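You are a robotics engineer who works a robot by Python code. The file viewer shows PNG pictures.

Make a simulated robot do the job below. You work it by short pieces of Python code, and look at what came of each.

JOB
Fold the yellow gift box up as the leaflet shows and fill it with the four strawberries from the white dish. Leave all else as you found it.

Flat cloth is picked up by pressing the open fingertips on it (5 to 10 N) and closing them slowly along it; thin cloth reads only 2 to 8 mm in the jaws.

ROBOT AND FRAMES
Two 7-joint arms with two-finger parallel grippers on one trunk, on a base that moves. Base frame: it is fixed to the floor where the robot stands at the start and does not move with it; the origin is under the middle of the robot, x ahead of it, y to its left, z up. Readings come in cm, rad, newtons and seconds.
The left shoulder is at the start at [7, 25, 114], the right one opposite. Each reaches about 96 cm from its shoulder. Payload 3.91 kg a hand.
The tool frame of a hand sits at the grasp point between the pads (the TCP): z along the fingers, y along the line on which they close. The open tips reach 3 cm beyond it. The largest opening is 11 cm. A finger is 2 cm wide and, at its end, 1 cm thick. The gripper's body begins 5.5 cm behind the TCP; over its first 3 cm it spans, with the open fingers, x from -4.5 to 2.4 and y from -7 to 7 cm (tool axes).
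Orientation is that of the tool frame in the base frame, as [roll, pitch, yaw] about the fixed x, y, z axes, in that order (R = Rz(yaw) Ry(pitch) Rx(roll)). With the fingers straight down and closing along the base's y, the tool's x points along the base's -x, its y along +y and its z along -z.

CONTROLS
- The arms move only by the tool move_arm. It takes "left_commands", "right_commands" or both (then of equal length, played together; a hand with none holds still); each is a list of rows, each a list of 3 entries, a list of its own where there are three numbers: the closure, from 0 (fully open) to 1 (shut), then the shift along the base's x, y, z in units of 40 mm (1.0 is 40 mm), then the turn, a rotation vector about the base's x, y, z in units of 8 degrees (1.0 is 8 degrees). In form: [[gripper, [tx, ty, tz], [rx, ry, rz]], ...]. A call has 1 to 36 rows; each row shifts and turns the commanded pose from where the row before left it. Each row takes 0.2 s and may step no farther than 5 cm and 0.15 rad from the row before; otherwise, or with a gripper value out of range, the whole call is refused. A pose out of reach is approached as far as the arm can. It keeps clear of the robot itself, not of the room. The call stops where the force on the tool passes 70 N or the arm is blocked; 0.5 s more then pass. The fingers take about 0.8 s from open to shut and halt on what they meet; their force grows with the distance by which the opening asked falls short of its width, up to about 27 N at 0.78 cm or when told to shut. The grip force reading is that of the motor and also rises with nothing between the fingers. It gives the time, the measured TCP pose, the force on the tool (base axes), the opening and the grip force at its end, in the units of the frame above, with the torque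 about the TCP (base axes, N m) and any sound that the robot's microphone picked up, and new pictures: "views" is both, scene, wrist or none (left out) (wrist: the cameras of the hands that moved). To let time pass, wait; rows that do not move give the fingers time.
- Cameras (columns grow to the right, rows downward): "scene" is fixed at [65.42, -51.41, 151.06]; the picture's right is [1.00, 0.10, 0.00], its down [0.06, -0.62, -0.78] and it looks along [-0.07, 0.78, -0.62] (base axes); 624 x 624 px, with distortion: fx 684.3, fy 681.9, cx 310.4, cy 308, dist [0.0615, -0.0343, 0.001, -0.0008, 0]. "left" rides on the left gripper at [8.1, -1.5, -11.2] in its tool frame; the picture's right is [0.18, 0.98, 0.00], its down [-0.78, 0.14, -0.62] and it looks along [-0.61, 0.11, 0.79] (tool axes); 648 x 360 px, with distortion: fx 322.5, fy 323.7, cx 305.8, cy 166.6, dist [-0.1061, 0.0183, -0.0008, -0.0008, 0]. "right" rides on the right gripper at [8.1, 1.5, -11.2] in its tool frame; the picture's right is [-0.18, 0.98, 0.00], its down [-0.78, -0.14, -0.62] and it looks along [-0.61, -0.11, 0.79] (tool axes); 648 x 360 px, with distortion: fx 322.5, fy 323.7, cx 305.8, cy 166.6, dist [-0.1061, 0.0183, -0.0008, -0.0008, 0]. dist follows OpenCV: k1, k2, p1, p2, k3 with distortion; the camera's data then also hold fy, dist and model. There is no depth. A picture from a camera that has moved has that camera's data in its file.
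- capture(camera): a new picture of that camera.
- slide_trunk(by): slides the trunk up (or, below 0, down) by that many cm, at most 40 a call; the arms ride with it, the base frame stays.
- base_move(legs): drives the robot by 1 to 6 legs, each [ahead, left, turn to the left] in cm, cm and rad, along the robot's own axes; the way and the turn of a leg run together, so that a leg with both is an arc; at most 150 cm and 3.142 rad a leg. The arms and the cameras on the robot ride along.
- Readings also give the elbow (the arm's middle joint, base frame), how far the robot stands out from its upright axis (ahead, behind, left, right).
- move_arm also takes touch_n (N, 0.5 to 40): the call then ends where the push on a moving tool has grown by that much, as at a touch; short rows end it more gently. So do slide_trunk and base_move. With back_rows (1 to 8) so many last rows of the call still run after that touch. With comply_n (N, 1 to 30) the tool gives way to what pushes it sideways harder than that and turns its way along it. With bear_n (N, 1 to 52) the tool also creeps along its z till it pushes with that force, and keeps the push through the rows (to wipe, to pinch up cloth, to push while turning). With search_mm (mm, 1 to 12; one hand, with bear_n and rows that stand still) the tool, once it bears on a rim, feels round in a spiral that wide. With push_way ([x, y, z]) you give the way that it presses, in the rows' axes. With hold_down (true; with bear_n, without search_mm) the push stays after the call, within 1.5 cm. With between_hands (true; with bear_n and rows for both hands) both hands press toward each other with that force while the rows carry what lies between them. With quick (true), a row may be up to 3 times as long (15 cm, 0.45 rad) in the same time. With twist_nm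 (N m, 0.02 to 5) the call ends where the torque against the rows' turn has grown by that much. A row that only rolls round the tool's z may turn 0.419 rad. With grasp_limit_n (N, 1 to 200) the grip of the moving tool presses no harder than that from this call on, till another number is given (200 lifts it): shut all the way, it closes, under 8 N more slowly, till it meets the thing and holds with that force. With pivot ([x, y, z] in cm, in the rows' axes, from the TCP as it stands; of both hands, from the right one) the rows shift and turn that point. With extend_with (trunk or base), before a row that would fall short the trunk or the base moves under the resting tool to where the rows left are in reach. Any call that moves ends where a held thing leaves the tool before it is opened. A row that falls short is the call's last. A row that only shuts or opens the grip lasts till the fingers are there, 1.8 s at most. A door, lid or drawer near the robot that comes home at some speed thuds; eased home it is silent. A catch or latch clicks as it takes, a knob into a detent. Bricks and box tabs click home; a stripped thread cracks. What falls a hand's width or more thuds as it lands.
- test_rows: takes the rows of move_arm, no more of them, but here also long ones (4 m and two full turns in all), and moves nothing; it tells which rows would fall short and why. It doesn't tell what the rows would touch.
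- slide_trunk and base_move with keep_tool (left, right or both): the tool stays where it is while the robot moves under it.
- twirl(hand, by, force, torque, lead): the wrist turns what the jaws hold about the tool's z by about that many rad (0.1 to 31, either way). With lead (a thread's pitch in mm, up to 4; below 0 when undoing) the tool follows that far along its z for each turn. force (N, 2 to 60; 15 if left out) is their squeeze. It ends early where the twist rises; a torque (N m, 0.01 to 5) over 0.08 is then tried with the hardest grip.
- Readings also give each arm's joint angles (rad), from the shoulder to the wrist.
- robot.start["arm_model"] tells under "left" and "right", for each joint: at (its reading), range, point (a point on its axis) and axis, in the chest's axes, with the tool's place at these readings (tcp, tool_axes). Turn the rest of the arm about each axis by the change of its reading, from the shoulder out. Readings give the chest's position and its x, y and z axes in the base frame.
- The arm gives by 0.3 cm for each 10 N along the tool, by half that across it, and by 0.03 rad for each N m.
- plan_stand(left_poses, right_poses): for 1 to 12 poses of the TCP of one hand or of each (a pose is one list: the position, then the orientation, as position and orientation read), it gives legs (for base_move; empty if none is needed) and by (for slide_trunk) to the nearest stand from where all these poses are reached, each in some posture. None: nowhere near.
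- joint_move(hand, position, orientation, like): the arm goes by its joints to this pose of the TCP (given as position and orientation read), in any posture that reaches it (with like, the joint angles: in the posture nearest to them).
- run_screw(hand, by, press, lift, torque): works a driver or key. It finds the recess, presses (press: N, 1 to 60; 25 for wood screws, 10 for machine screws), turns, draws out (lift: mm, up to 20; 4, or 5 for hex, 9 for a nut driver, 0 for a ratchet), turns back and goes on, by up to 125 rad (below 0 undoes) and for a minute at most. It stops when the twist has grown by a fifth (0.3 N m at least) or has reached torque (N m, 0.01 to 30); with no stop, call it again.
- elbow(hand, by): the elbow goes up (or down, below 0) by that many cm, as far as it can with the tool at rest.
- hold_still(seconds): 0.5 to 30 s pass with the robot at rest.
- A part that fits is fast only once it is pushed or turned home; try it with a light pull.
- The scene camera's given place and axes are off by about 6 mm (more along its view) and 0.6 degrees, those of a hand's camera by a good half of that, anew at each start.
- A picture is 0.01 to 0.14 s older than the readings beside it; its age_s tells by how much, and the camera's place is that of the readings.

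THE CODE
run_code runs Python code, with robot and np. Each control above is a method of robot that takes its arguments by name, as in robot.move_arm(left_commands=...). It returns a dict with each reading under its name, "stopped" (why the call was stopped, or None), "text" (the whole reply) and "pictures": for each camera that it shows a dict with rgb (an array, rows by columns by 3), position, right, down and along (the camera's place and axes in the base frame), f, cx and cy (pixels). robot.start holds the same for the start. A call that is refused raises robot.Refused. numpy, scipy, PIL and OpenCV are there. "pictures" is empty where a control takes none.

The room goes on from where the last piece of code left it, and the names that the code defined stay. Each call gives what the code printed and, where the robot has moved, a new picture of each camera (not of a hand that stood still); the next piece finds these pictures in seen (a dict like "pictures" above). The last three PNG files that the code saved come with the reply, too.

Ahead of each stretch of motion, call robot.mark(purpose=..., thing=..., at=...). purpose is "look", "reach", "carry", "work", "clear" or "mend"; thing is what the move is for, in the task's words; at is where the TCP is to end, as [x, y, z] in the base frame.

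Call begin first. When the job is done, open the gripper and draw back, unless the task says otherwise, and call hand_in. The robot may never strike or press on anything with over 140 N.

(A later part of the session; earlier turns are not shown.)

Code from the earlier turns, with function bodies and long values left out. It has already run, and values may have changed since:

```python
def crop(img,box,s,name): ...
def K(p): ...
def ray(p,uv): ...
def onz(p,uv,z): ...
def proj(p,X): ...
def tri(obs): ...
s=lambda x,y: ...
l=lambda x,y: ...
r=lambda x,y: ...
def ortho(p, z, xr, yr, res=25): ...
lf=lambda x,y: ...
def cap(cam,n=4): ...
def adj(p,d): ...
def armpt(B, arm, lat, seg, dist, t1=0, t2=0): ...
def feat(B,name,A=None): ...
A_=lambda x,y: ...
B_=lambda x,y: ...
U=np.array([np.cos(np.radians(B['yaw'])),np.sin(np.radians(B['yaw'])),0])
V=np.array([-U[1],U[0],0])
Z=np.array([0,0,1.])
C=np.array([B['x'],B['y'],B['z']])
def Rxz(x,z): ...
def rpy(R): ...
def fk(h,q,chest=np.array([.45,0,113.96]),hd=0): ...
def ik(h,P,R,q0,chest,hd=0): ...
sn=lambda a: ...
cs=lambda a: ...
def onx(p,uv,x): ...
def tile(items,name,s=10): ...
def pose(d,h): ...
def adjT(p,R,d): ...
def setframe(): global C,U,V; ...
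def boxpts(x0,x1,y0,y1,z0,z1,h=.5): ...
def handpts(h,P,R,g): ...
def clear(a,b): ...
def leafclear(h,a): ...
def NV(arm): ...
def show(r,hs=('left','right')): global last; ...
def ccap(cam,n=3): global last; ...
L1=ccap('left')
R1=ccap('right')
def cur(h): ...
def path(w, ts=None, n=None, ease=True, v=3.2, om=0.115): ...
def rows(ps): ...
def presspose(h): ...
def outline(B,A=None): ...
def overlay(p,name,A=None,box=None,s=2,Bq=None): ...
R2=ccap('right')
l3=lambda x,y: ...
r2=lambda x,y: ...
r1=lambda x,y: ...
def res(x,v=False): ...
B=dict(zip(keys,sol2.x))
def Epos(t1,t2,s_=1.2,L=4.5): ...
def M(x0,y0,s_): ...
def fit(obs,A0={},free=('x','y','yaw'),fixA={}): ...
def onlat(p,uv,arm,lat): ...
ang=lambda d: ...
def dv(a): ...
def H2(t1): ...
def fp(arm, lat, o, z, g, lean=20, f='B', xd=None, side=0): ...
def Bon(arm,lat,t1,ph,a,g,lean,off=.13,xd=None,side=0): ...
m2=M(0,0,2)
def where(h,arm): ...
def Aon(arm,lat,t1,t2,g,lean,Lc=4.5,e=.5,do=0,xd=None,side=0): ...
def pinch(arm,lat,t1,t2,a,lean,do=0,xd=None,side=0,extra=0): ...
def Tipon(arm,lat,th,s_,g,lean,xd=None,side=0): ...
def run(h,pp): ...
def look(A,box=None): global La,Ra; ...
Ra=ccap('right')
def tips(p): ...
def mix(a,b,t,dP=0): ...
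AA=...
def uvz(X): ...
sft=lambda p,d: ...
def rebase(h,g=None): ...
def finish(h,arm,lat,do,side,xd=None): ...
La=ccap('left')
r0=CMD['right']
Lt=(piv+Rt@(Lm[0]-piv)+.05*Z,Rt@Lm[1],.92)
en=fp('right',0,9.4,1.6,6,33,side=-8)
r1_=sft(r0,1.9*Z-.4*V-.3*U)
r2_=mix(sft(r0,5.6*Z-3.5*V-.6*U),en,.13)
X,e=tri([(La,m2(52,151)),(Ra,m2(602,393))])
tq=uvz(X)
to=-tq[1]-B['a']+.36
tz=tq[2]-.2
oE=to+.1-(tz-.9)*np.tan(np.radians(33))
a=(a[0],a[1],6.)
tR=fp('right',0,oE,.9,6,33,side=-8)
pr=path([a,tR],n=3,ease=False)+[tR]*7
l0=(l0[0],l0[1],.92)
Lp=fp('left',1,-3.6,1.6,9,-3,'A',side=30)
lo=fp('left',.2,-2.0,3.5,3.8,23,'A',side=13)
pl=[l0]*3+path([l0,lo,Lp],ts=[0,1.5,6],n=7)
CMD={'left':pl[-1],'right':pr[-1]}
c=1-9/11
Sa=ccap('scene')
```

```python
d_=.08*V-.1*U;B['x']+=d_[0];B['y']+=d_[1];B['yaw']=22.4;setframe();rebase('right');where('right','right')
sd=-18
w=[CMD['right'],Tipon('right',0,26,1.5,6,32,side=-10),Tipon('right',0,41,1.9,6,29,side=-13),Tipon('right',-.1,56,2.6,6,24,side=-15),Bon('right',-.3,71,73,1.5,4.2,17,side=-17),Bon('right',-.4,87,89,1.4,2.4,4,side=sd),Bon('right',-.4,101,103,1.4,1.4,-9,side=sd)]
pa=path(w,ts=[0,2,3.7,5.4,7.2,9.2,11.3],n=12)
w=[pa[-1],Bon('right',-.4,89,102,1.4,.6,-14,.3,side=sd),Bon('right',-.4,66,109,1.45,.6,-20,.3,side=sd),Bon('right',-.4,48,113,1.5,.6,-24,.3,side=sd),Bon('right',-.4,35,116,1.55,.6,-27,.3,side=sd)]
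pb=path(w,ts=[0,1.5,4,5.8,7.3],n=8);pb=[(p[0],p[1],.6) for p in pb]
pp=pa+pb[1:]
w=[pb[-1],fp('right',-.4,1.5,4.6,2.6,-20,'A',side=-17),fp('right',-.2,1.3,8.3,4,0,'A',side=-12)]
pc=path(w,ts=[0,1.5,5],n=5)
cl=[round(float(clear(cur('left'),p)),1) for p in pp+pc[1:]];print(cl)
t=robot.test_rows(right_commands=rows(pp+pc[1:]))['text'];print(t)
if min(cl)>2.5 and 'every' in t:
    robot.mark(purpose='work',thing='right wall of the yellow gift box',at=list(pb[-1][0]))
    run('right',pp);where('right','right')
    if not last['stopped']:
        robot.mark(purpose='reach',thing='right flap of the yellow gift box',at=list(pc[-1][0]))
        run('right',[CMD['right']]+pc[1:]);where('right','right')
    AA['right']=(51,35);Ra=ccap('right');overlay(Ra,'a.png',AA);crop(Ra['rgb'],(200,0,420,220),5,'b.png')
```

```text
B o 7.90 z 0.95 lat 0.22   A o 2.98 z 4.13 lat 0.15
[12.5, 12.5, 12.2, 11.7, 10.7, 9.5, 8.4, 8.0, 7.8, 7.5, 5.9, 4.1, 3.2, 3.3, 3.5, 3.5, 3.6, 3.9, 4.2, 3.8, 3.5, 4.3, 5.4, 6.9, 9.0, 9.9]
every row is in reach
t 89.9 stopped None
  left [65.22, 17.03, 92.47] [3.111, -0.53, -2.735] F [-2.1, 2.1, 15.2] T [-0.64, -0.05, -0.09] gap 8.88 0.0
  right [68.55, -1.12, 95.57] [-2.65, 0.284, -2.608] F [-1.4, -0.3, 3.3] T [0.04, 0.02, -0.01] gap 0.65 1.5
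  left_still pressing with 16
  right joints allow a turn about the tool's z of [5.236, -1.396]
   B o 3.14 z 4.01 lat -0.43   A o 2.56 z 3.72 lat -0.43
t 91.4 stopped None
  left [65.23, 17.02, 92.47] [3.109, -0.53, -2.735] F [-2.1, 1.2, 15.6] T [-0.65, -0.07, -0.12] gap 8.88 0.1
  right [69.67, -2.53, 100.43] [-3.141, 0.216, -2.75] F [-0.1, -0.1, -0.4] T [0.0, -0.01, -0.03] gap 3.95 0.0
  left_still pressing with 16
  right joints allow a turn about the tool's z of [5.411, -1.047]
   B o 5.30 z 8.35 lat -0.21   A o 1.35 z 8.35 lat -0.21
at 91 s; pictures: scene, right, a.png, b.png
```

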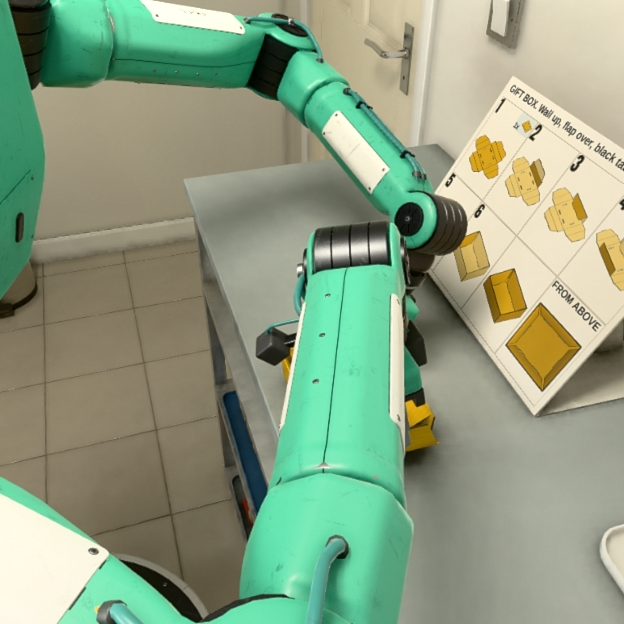

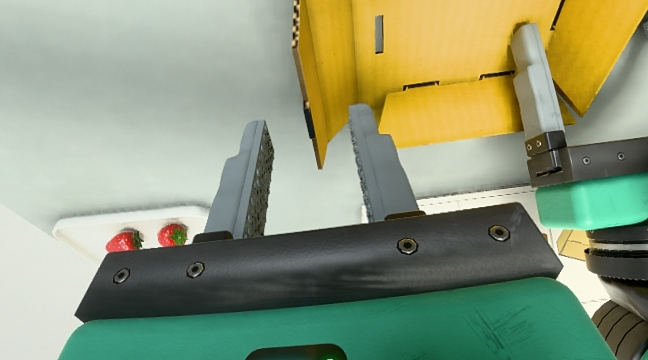

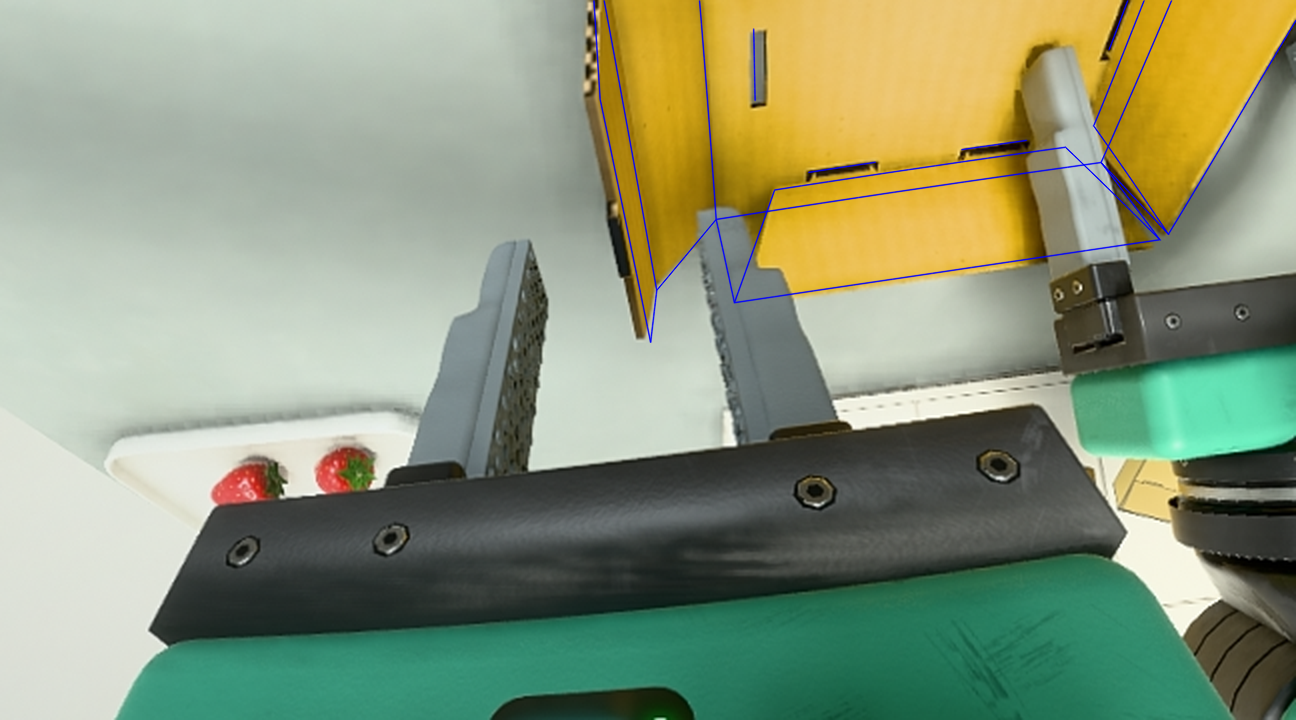

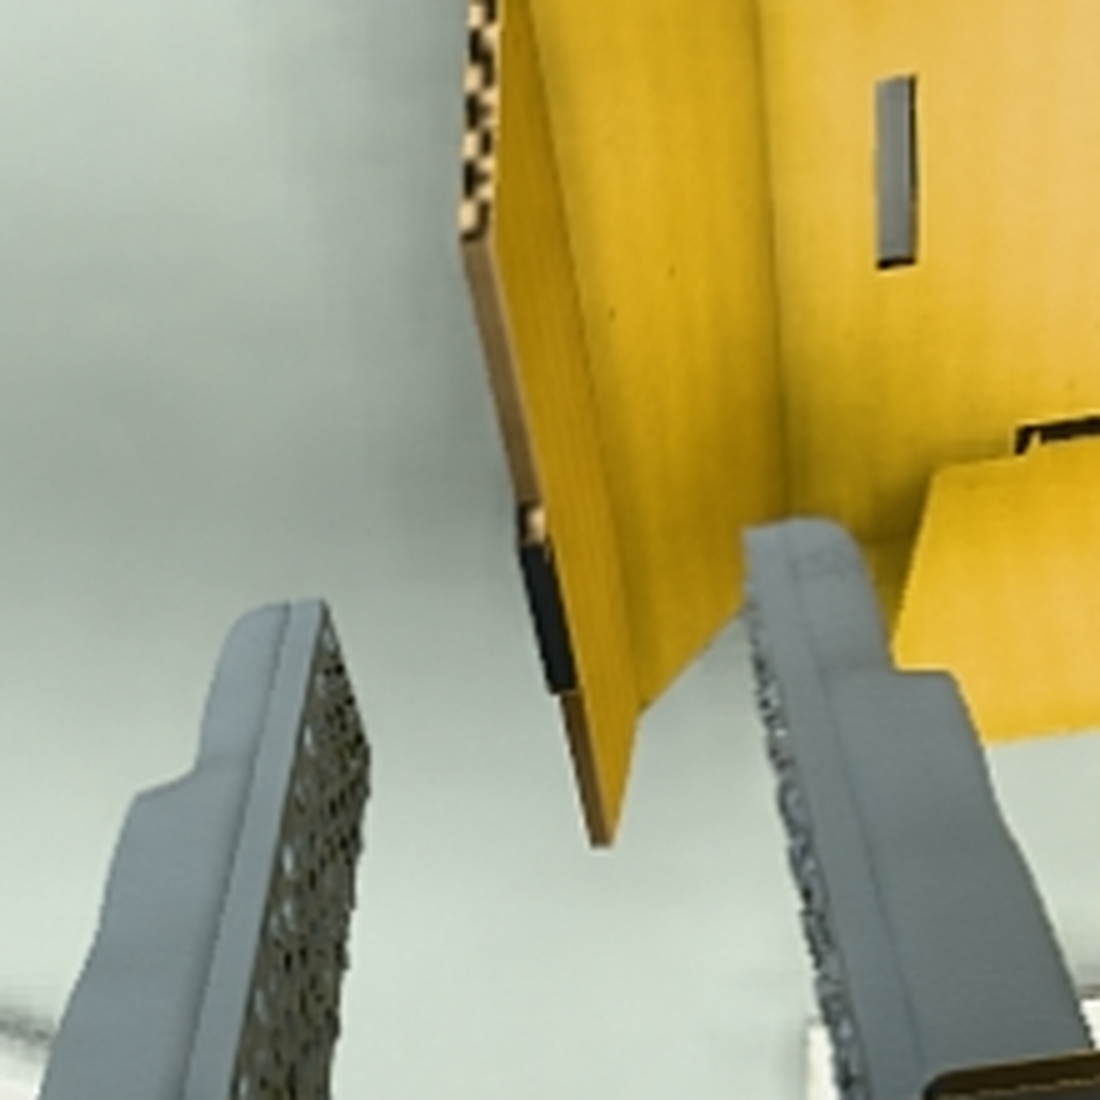

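```python
a_=M(200,0,5);Rd=Ra
tb=(onlat(Ra,a_(533,545),'right',-1)+onlat(Ra,a_(565,692),'right',1))/2;f1=onlat(Ra,a_(742,528),'right',-1.18);f2=onlat(Ra,a_(323,599),'right',-1.18);print(tb,f1,f2,onlat(Ra,a_(896,170),'right',0),uvz(onz(Ra,a_(896,170),C[2])))
to=tb[0]+(5.30+1.35)/2-(f1[0]+f2[0])/2;print(to)
a=cur('right');a=(a[0],CMD['right'][1],4.)
pp=path([a,fp('right',0,to+.58,8.4,5.2,16,'A',side=-8)],n=4)
robot.mark(purpose='reach',thing='right flap of the yellow gift box',at=list(pp[-1][0]))
run('right',pp);where('right','right');Ra=ccap('right');crop(Ra['rgb'],(240,0,460,200),6,'a.png')
```

```text
[3.32 7.77] [1.3  8.19] [5.37 8.22] [-1.74  0.16] [ 0.09 -6.17  0.  ]
3.306842176062341
t 93.8 stopped None
  left [65.23, 17.01, 92.47] [3.109, -0.53, -2.735] F [-3.1, 2.9, 15.6] T [-0.63, -0.1, -0.09] gap 8.87 0.1
  right [71.52, -5.94, 99.59] [2.858, 0.139, -2.795] F [-0.5, 0.5, -0.4] T [0.0, 0.01, -0.02] gap 5.25 0.2
  left_still pressing with 16
  right joints allow a turn about the tool's z of [5.585, -0.698]
   B o 8.91 z 6.86 lat -0.01   A o 3.87 z 8.31 lat 0.01
at 94 s; pictures: scene, right, a.png
```

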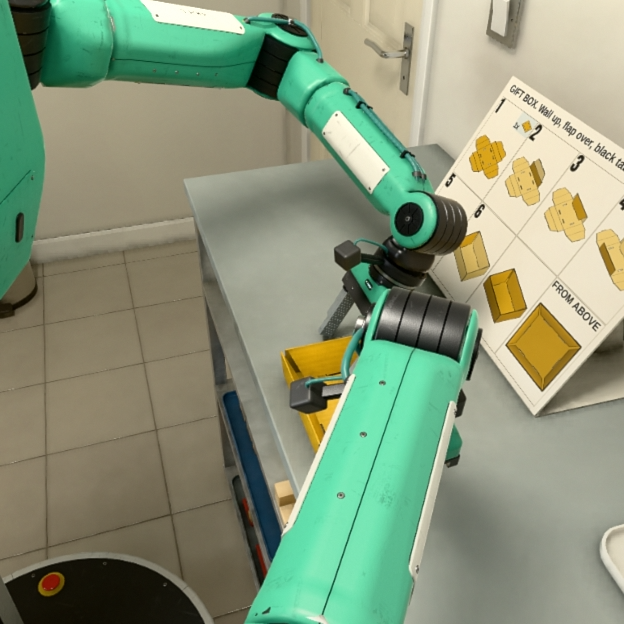

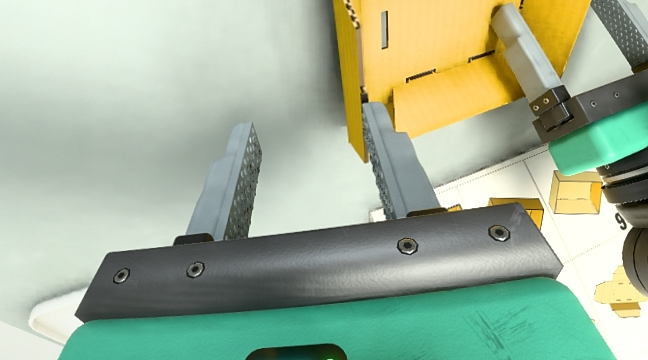

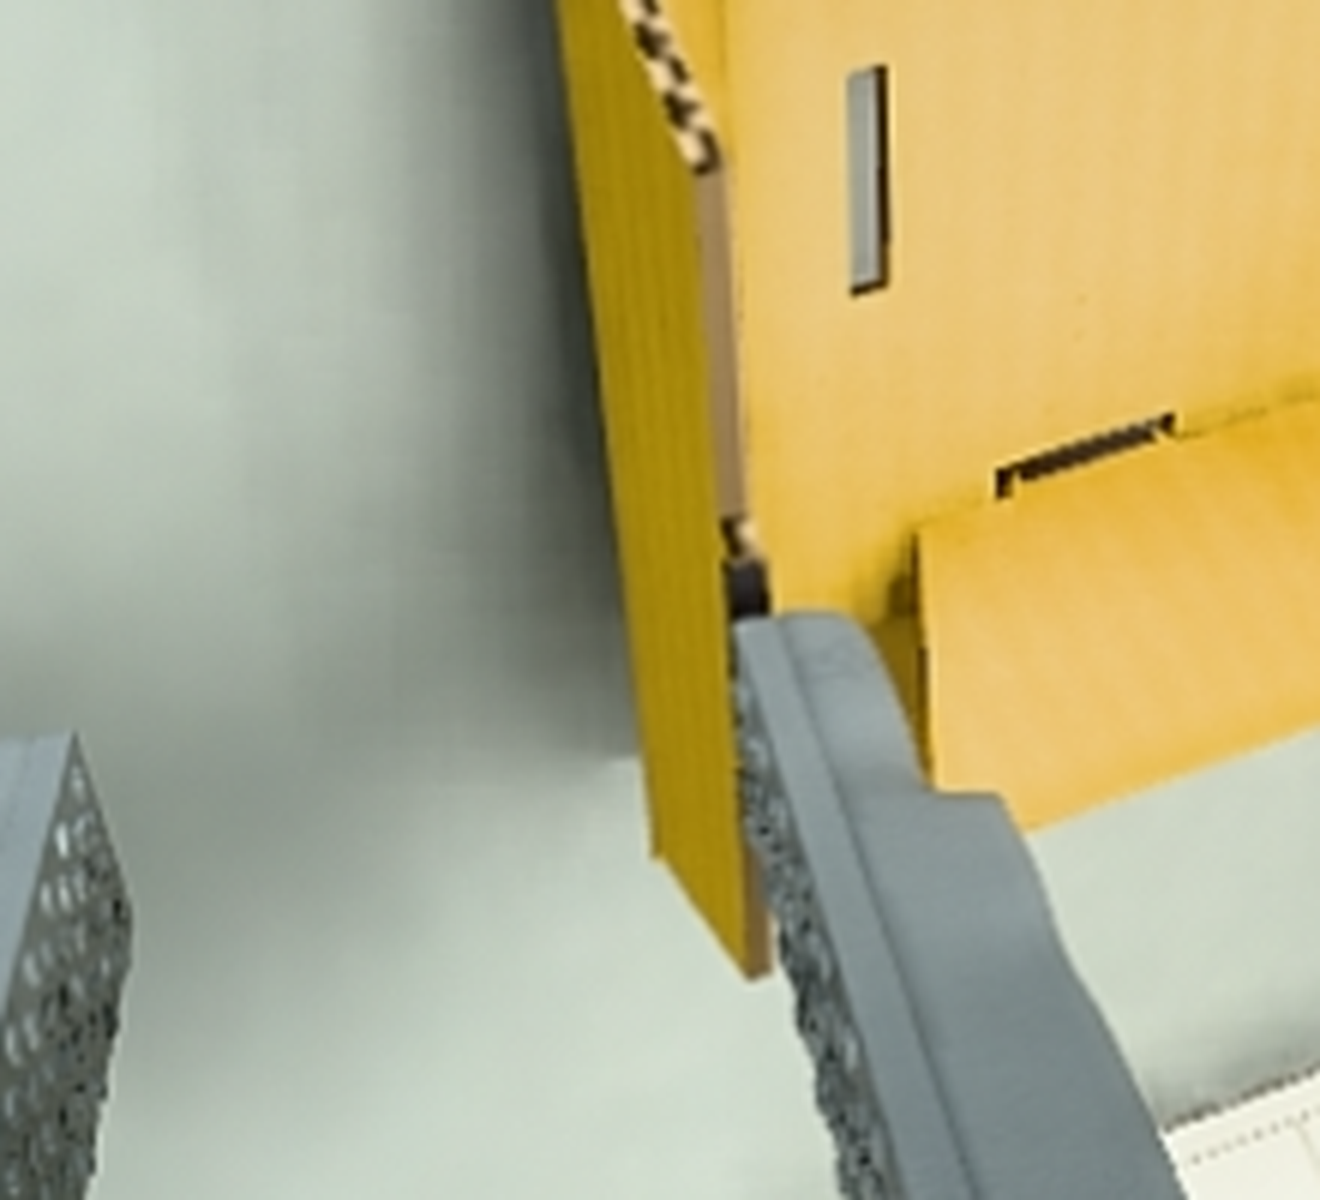

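```python
a=cur('right');a=(a[0],a[1],5.2)
w=[a]+[Aon('right',0,t1,t2,5.2,lam,Lc=4.58,e=.48,do=do,side=-8) for t1,t2,lam,do in[(50,33,16,.1),(54,44,16,.1),(61,59,14,.05),(69,77,12,0),(78,94,12,0)]]
pp=path(w,ts=[0,1.5,3.2,5.2,7.3,9.3],n=10)
print(min(clear(cur('left'),p) for p in pp))
robot.mark(purpose='work',thing='right flap of the yellow gift box',at=list(pp[-1][0]))
run('right',pp);where('right','right');print(pp[-1][0]);AA['right']=(78,94);look(AA)
```

```text
6.472473991211335
t 96.2 stopped None
  left [65.23, 17.02, 92.47] [3.111, -0.53, -2.735] F [-2.6, 1.6, 14.9] T [-0.64, -0.06, -0.13] gap 8.88 0.0
  right [68.89, 0.86, 96.33] [2.93, 0.136, -2.781] F [1.4, 0.0, 1.5] T [0.07, 0.02, -0.05] gap 5.26 0.1
  left_still pressing with 16
  right joints allow a turn about the tool's z of [5.76, -1.047]
   B o 1.87 z 3.72 lat 0.14   A o -3.28 z 4.82 lat 0.14
[68.8   0.7  96.36]
at 96 s; pictures: scene, right, a.png, b.png
```

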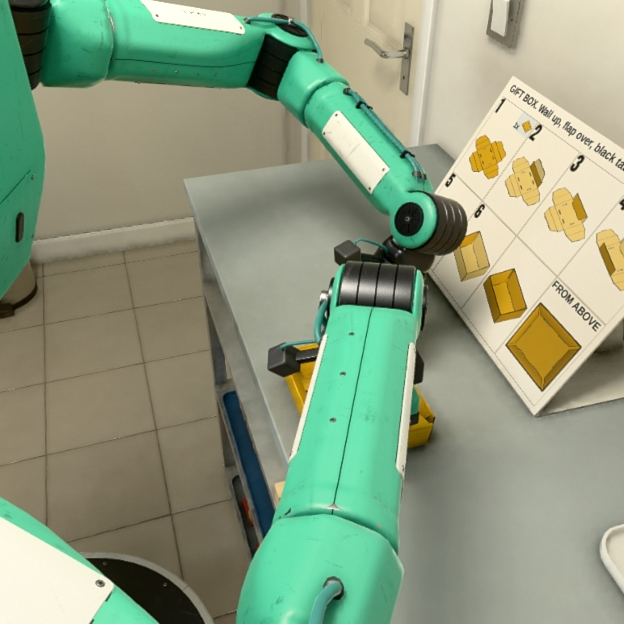

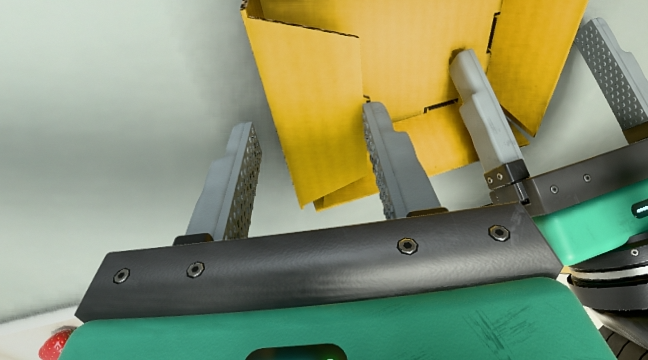

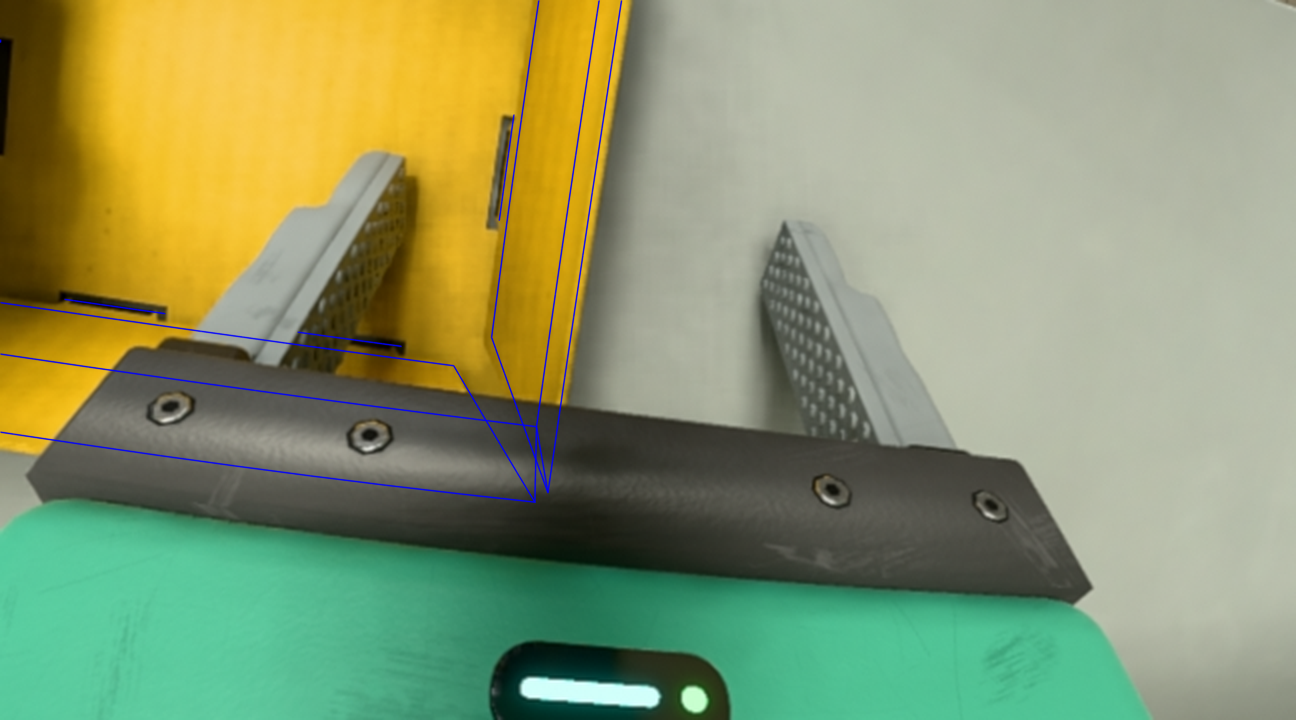

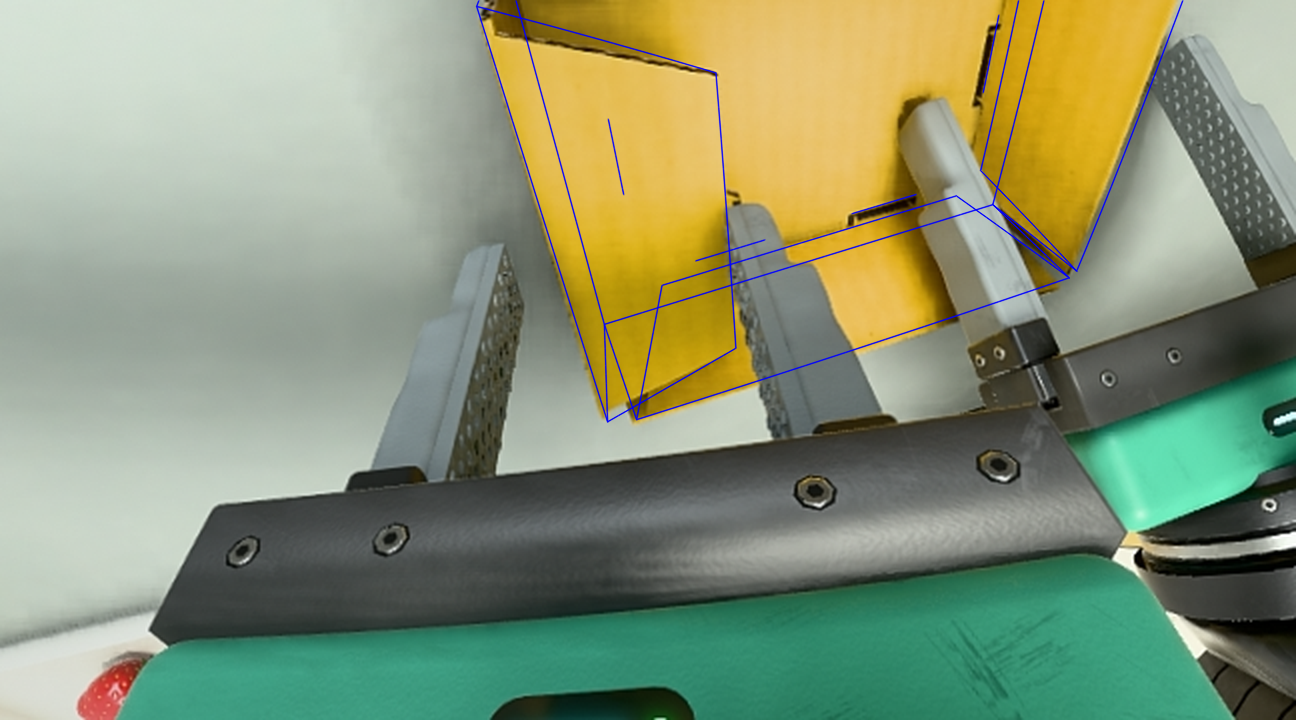

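```python
rebase('right')
w=[CMD['right']]+[pinch('right',0,*q,do=-.02,side=-8) for q in[(82,107,3.9,14),(86,124,3.6,17),(87,139,3.3,19),(88,150,3.1,20)]]+[fp('right',0,.1,1.3,1.26,20,'B',side=-8)]
pp=path(w,ts=[0,2.5,5,7.5,9.5,11.5],n=12)
pp[-2]=(pp[-2][0],pp[-2][1],1.4);pp[-1]=(pp[-1][0],pp[-1][1],1.04);pp+=[pp[-1]]
robot.mark(purpose='work',thing='right flap of the yellow gift box',at=list(pp[-1][0]))
run('right',pp);where('right','right');AA['right']=(87,160);look(AA);crop(Ra['rgb'],(220,0,420,200),6,'a.png')
```

```text
t 99.1 stopped None
  left [65.24, 17.01, 92.47] [3.109, -0.53, -2.735] F [-3.3, 1.9, 16.9] T [-0.67, -0.04, -0.13] gap 8.87 0.1
  right [69.04, 0.08, 93.28] [2.795, 0.128, -2.795] F [2.2, -0.8, -0.5] T [-0.02, -0.06, -0.02] gap 1.29 7.3
  left_still pressing with 16
  right joints allow a turn about the tool's z of [5.76, -0.873]
   B o 0.31 z 1.11 lat -0.03   A o -0.90 z 1.54 lat -0.03
at 99 s; pictures: scene, right, b.png, a.png
```

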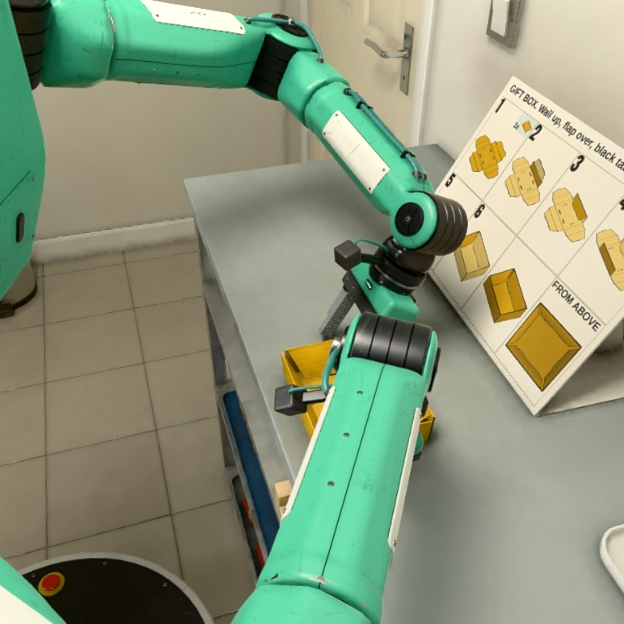

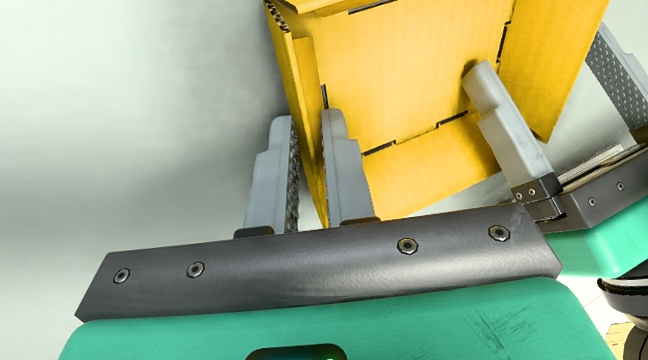

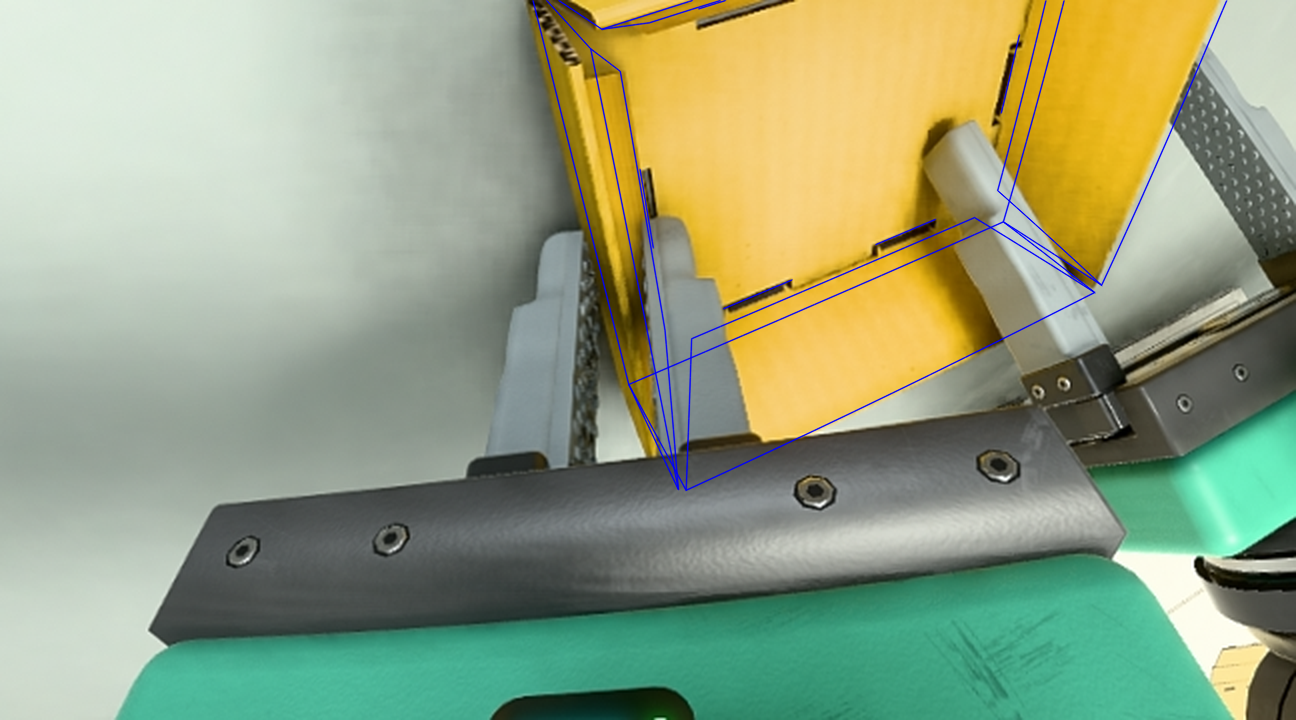

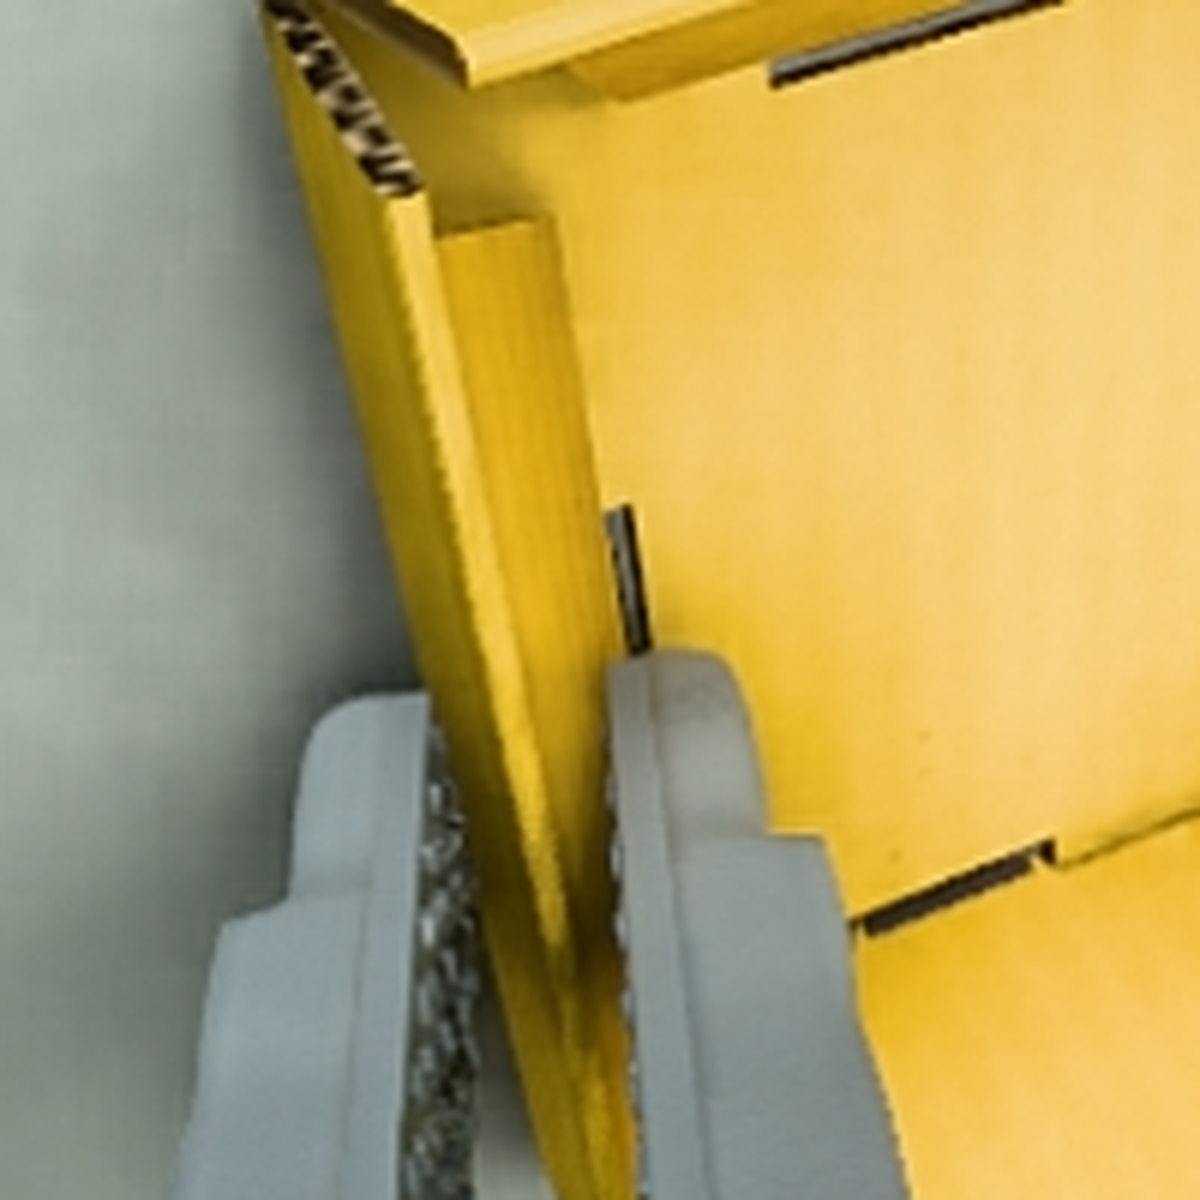

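```python
tg=fp('right',0,-.2,1.3,1.26,12.5,'B',side=-8);tg=(tg[0],tg[1],1.04)
run('right',path([CMD['right'],tg],n=3,ease=False));where('right','right');Ra=ccap('right');crop(Ra['rgb'],(220,0,420,200),6,'a.png')
```

```text
t 100.0 stopped None
  left [65.25, 17.0, 92.48] [3.108, -0.529, -2.733] F [-2.8, 2.2, 15.1] T [-0.62, -0.09, -0.06] gap 8.87 0.0
  right [68.88, 0.47, 93.55] [2.924, 0.132, -2.782] F [0.8, -6.2, -0.1] T [-0.09, 0.04, -0.03] gap 1.29 7.4
  left_still pressing with 16
  right joints allow a turn about the tool's z of [5.76, -1.047]
  heard click
   B o 0.27 z 1.35 lat -0.03   A o -0.99 z 1.63 lat -0.03
at 100 s; pictures: scene, right, a.png
```

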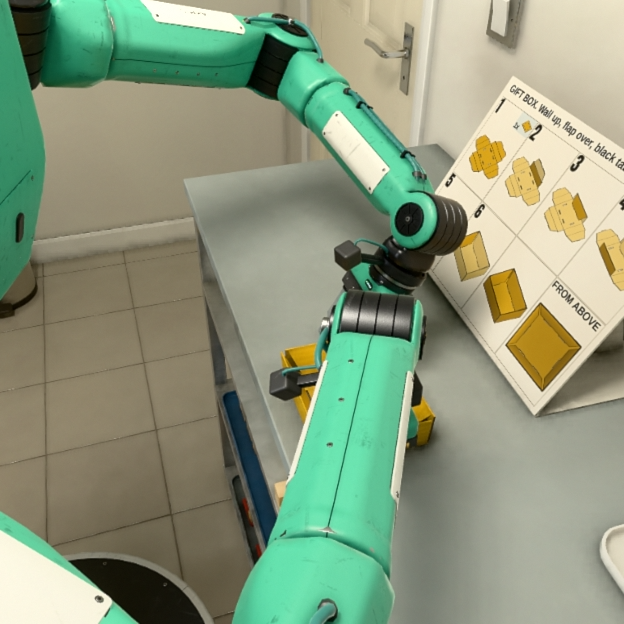

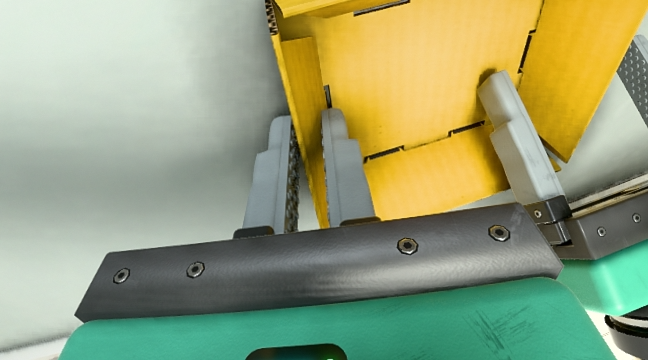

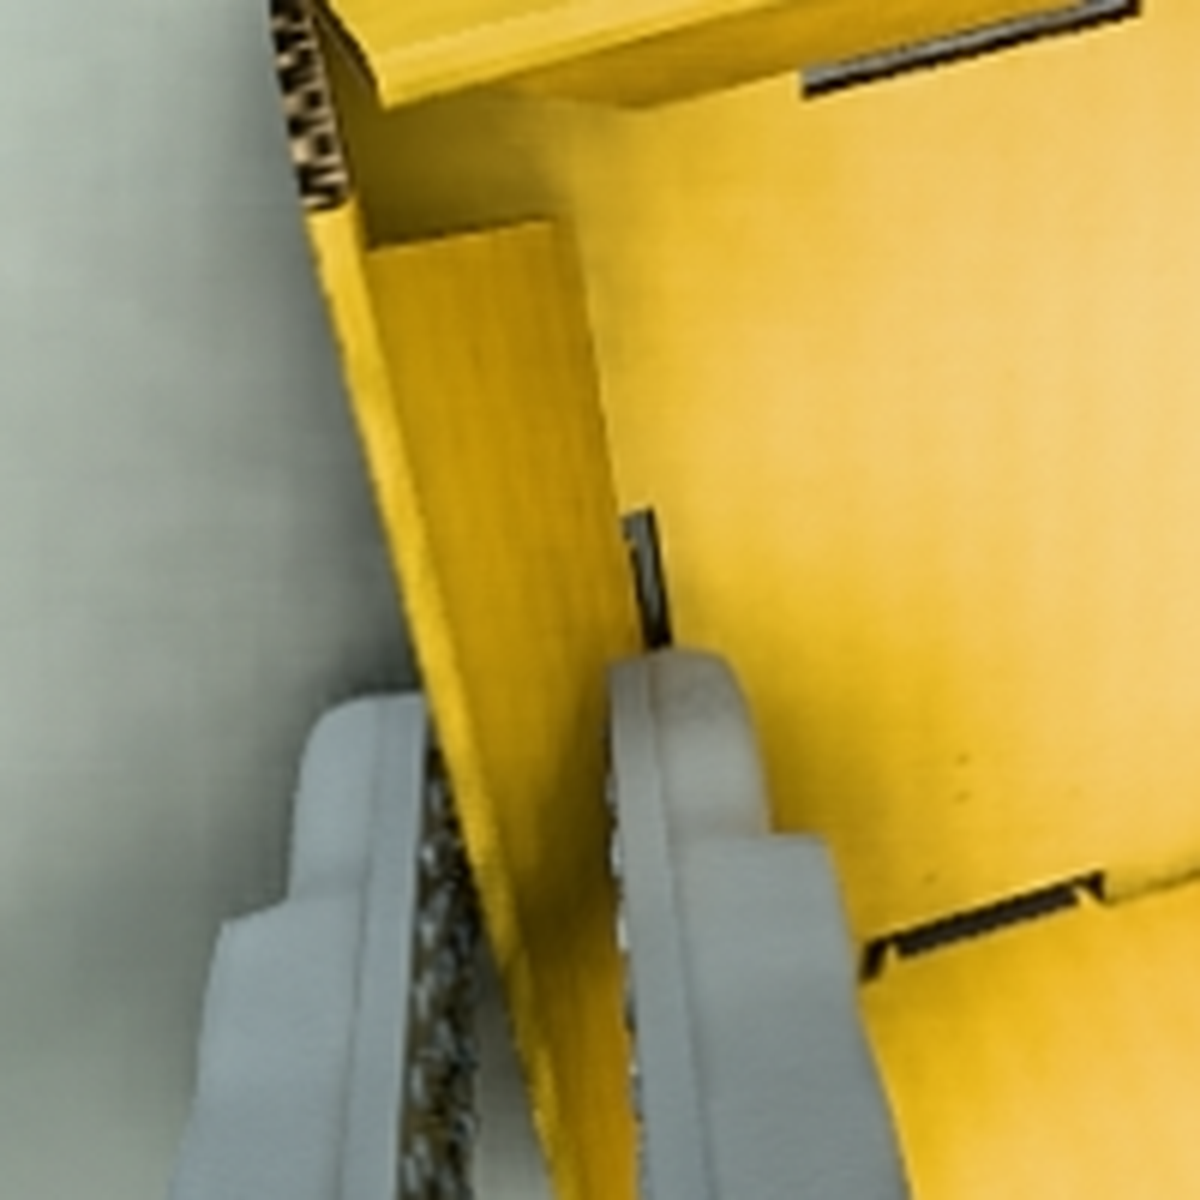

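```python
SB={}
for k,ob in dict(A=[(R2,(597,181)),(L1,(36,110))],B=[(R2,(563,205)),(R1,(358,205)),(Rd,(172,235))],D=[(R2,(555,234)),(R1,(329,219)),(Rd,(123,243))]).items():
    X,e=tri(ob);SB[k]=X;print(k,X,np.round(e,2))
SB['C']=onz(R2,(578,226),91.0);print(SB['C'])
print([onz(R1,p,90.8) for p in[(285,215),(380,179),(402,217)]],onz(L1,(77,128),90.8))
print(last['chest position'],last['right_joint angles'],last['right_elbow'])
tile([(R2['rgb'],(520,130,648,260)),(R1['rgb'],(275,150,415,280))],'a.png',5);crop(L1['rgb'],(0,25,110,155),7,'b.png')
for lean in(10,20,30):
  for yaw in(20,0,-40):
    Rq=Rxz([-cs(yaw),-sn(yaw),0],[sn(lean)*cs(12),sn(lean)*sn(12),-cs(lean)])
    print(lean,yaw,ik('right',SB['C']+1.5*Z,Rq,np.array(last['right_joint angles']),np.array(last['chest position'])))
```

```text
A [101.79  -9.48  90.84] [0.06 0.06]
B [ 96.88 -13.01  90.51] [0.09 0.07 0.13]
D [ 99.65 -19.14  90.75] [0.17 0.08 0.09]
[105.58 -18.74  91.  ]
[array([ 96.77, -27.67,  90.8 ]), array([90.7 , -8.61, 90.8 ]), array([101.7 ,  -4.48,  90.8 ])] [104.03  -3.5   90.8 ]
[19.32, -3.93, 129.78] [1.171, 0.344, -1.571, 1.78, -1.986, 1.265, -2.065] [61.06, -40.41, 114.71]
10 20 (array([ 1.37,  0.11, -1.77,  0.52, -1.57,  1.07, -2.99]), np.float64(3.774579695933412))
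10 0 (array([ 1.32, -0.07, -1.48,  0.1 , -1.7 ,  1.13, -2.96]), np.float64(1.9083602635377421))
10 -40 (array([ 1.32, -0.07, -1.47,  0.1 , -1.72,  1.13, -2.26]), np.float64(1.9063442341267298))
20 20 (array([ 1.37,  0.14, -1.81,  0.57, -1.57,  0.91, -2.99]), np.float64(1.4059658748821497))
20 0 (array([ 1.29,  0.06, -1.49,  0.37, -1.77,  0.99, -2.79]), np.float64(0.0025771975513458898))
20 -40 (array([ 1.29,  0.06, -1.49,  0.37, -1.78,  0.99, -2.08]), np.float64(0.0025500834590965193))
30 20 (array([ 1.26,  0.21, -1.5 ,  0.68, -1.94,  0.84, -2.95]), np.float64(0.0008070203791358747))
30 0 (array([ 1.26,  0.21, -1.5 ,  0.68, -1.94,  0.84, -2.54]), np.float64(0.0008003392236560563))
30 -40 (array([ 1.26,  0.21, -1.5 ,  0.68, -1.95,  0.84, -1.81]), np.float64(0.0007879624859676372))
at 100 s; pictures: a.png, b.png
```

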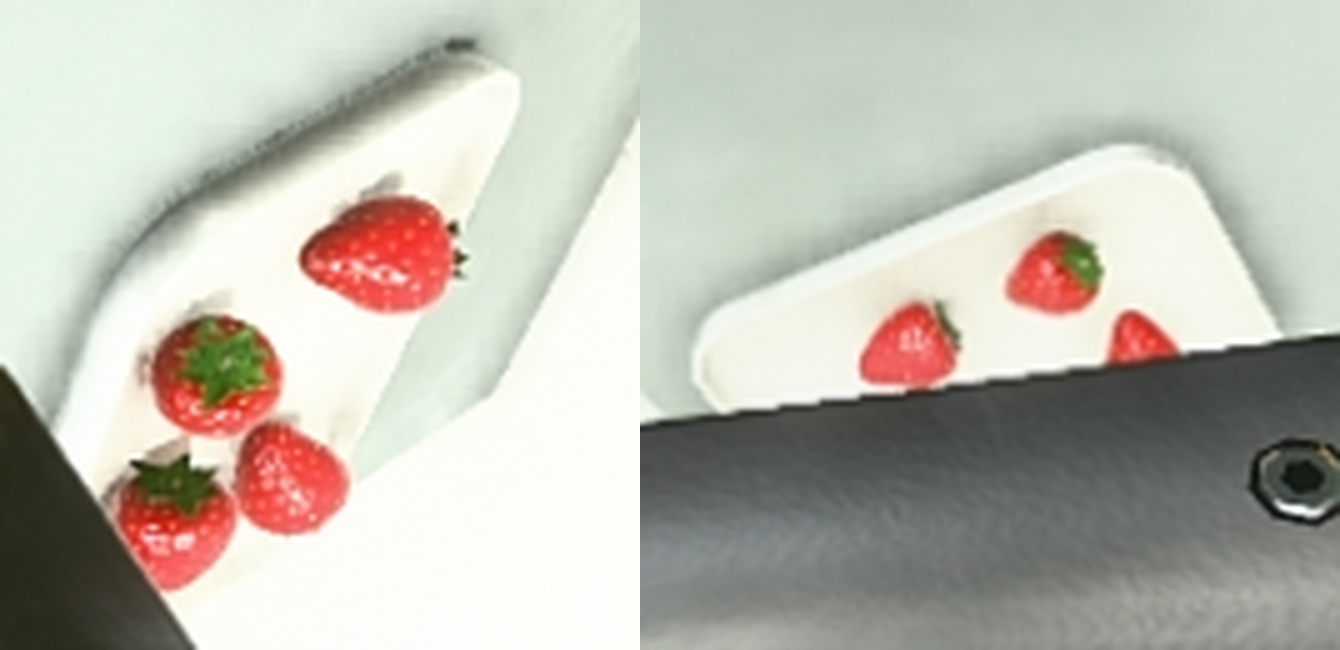

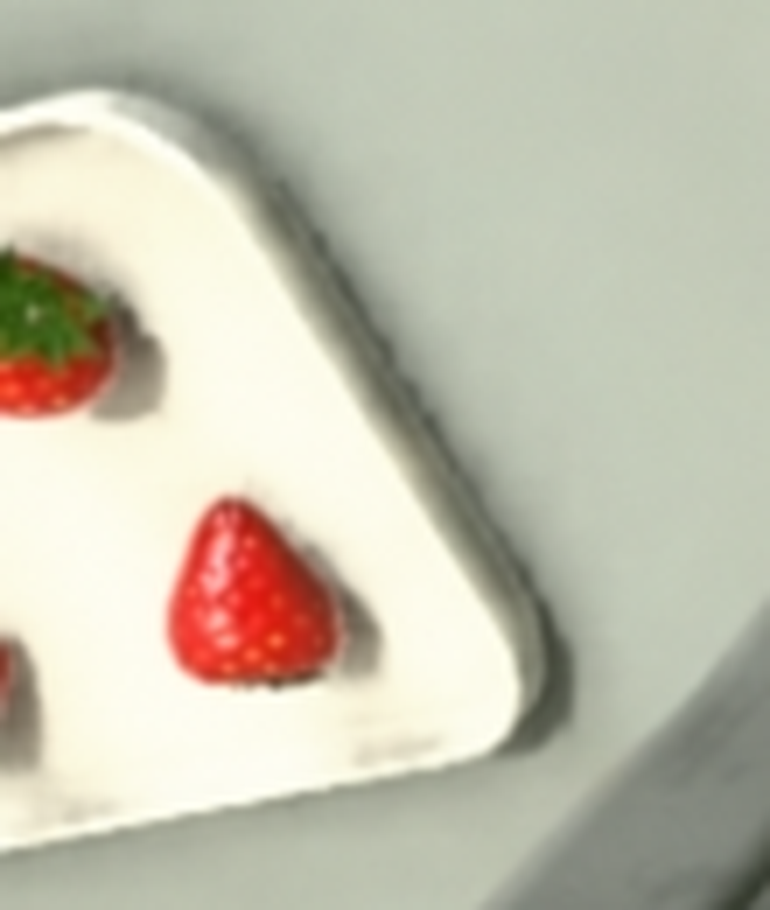

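```python
def Rg_(yaw,lean,ld=12):return Rxz([-cs(yaw),-sn(yaw),0],[sn(lean)*cs(ld),sn(lean)*sn(ld),-cs(lean)])
rebase('left',9.);l0=CMD['left'];r0=CMD['right']
Lend=(np.array([55,35,108.]),Rxz(-U,-Z*cs(8)-V*sn(8)),11.)
l1=sft(l0,2*Z);l2=mix(sft(l0,7.5*Z),Lend,.05)
pl=[l0]*2+path([l0,l1,l2,Lend],ts=[0,1.2,3.2,10],n=11)
Rv=(np.array([92,-10,103.]),Rg_(10,22),5.6)
up=fp('right',0,1.8,6.2,3.6,13,side=-9)
pr=path([r0,fp('right',0,1.0,1.7,3,13,side=-8),up,mix(up,Rv,.4,1.5*Z-[0,1.5,0]),Rv],ts=[0,1.5,3.6,7.5,12.5],n=13)
print(len(pl),len(pr),min(clear(a,b) for a,b in zip(pl,pr)),min(leafclear('left',a) for a in pl),min(leafclear('right',a) for a in pr))
t=robot.test_rows(left_commands=rows(pl),right_commands=rows(pr))['text'];print(t)
if 'every' in t:
    robot.mark(purpose='reach',thing='strawberry',at=list(Rv[0]))
    show(robot.move_arm(left_commands=rows(pl),right_commands=rows(pr)));CMD={'left':pl[-1],'right':pr[-1]}
    Re=ccap('right');crop(Re['rgb'],(60,0,560,260),3,'a.png');Sa=ccap('scene');crop(Sa['rgb'],(265,320,455,480),7,'b.png');print(proj(Re,list(SB.values())))
```

```text
14 14 6.373213331089915 11.34554824120697 15.596765768893244
every row is in reach
t 103.7 stopped None
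  left [54.81, 35.12, 108.04] [-3.012, 0.003, -2.74] F [0.1, 0.5, 0.4] T [-0.01, -0.03, 0.0] gap 10.76 0.0
  right [91.88, -10.04, 103.1] [3.122, 0.378, -2.97] F [0.0, -0.2, -0.5] T [-0.01, 0.0, -0.04] gap 5.49 0.0
  left joints allow a turn about the tool's z of [4.014, -1.745]
  right joints allow a turn about the tool's z of [5.76, -0.698]
[[302.95 102.85]
 [256.81  58.94]
 [186.89  92.39]
 [208.6  136.74]]
at 104 s; pictures: scene, right, left, a.png, b.png
```

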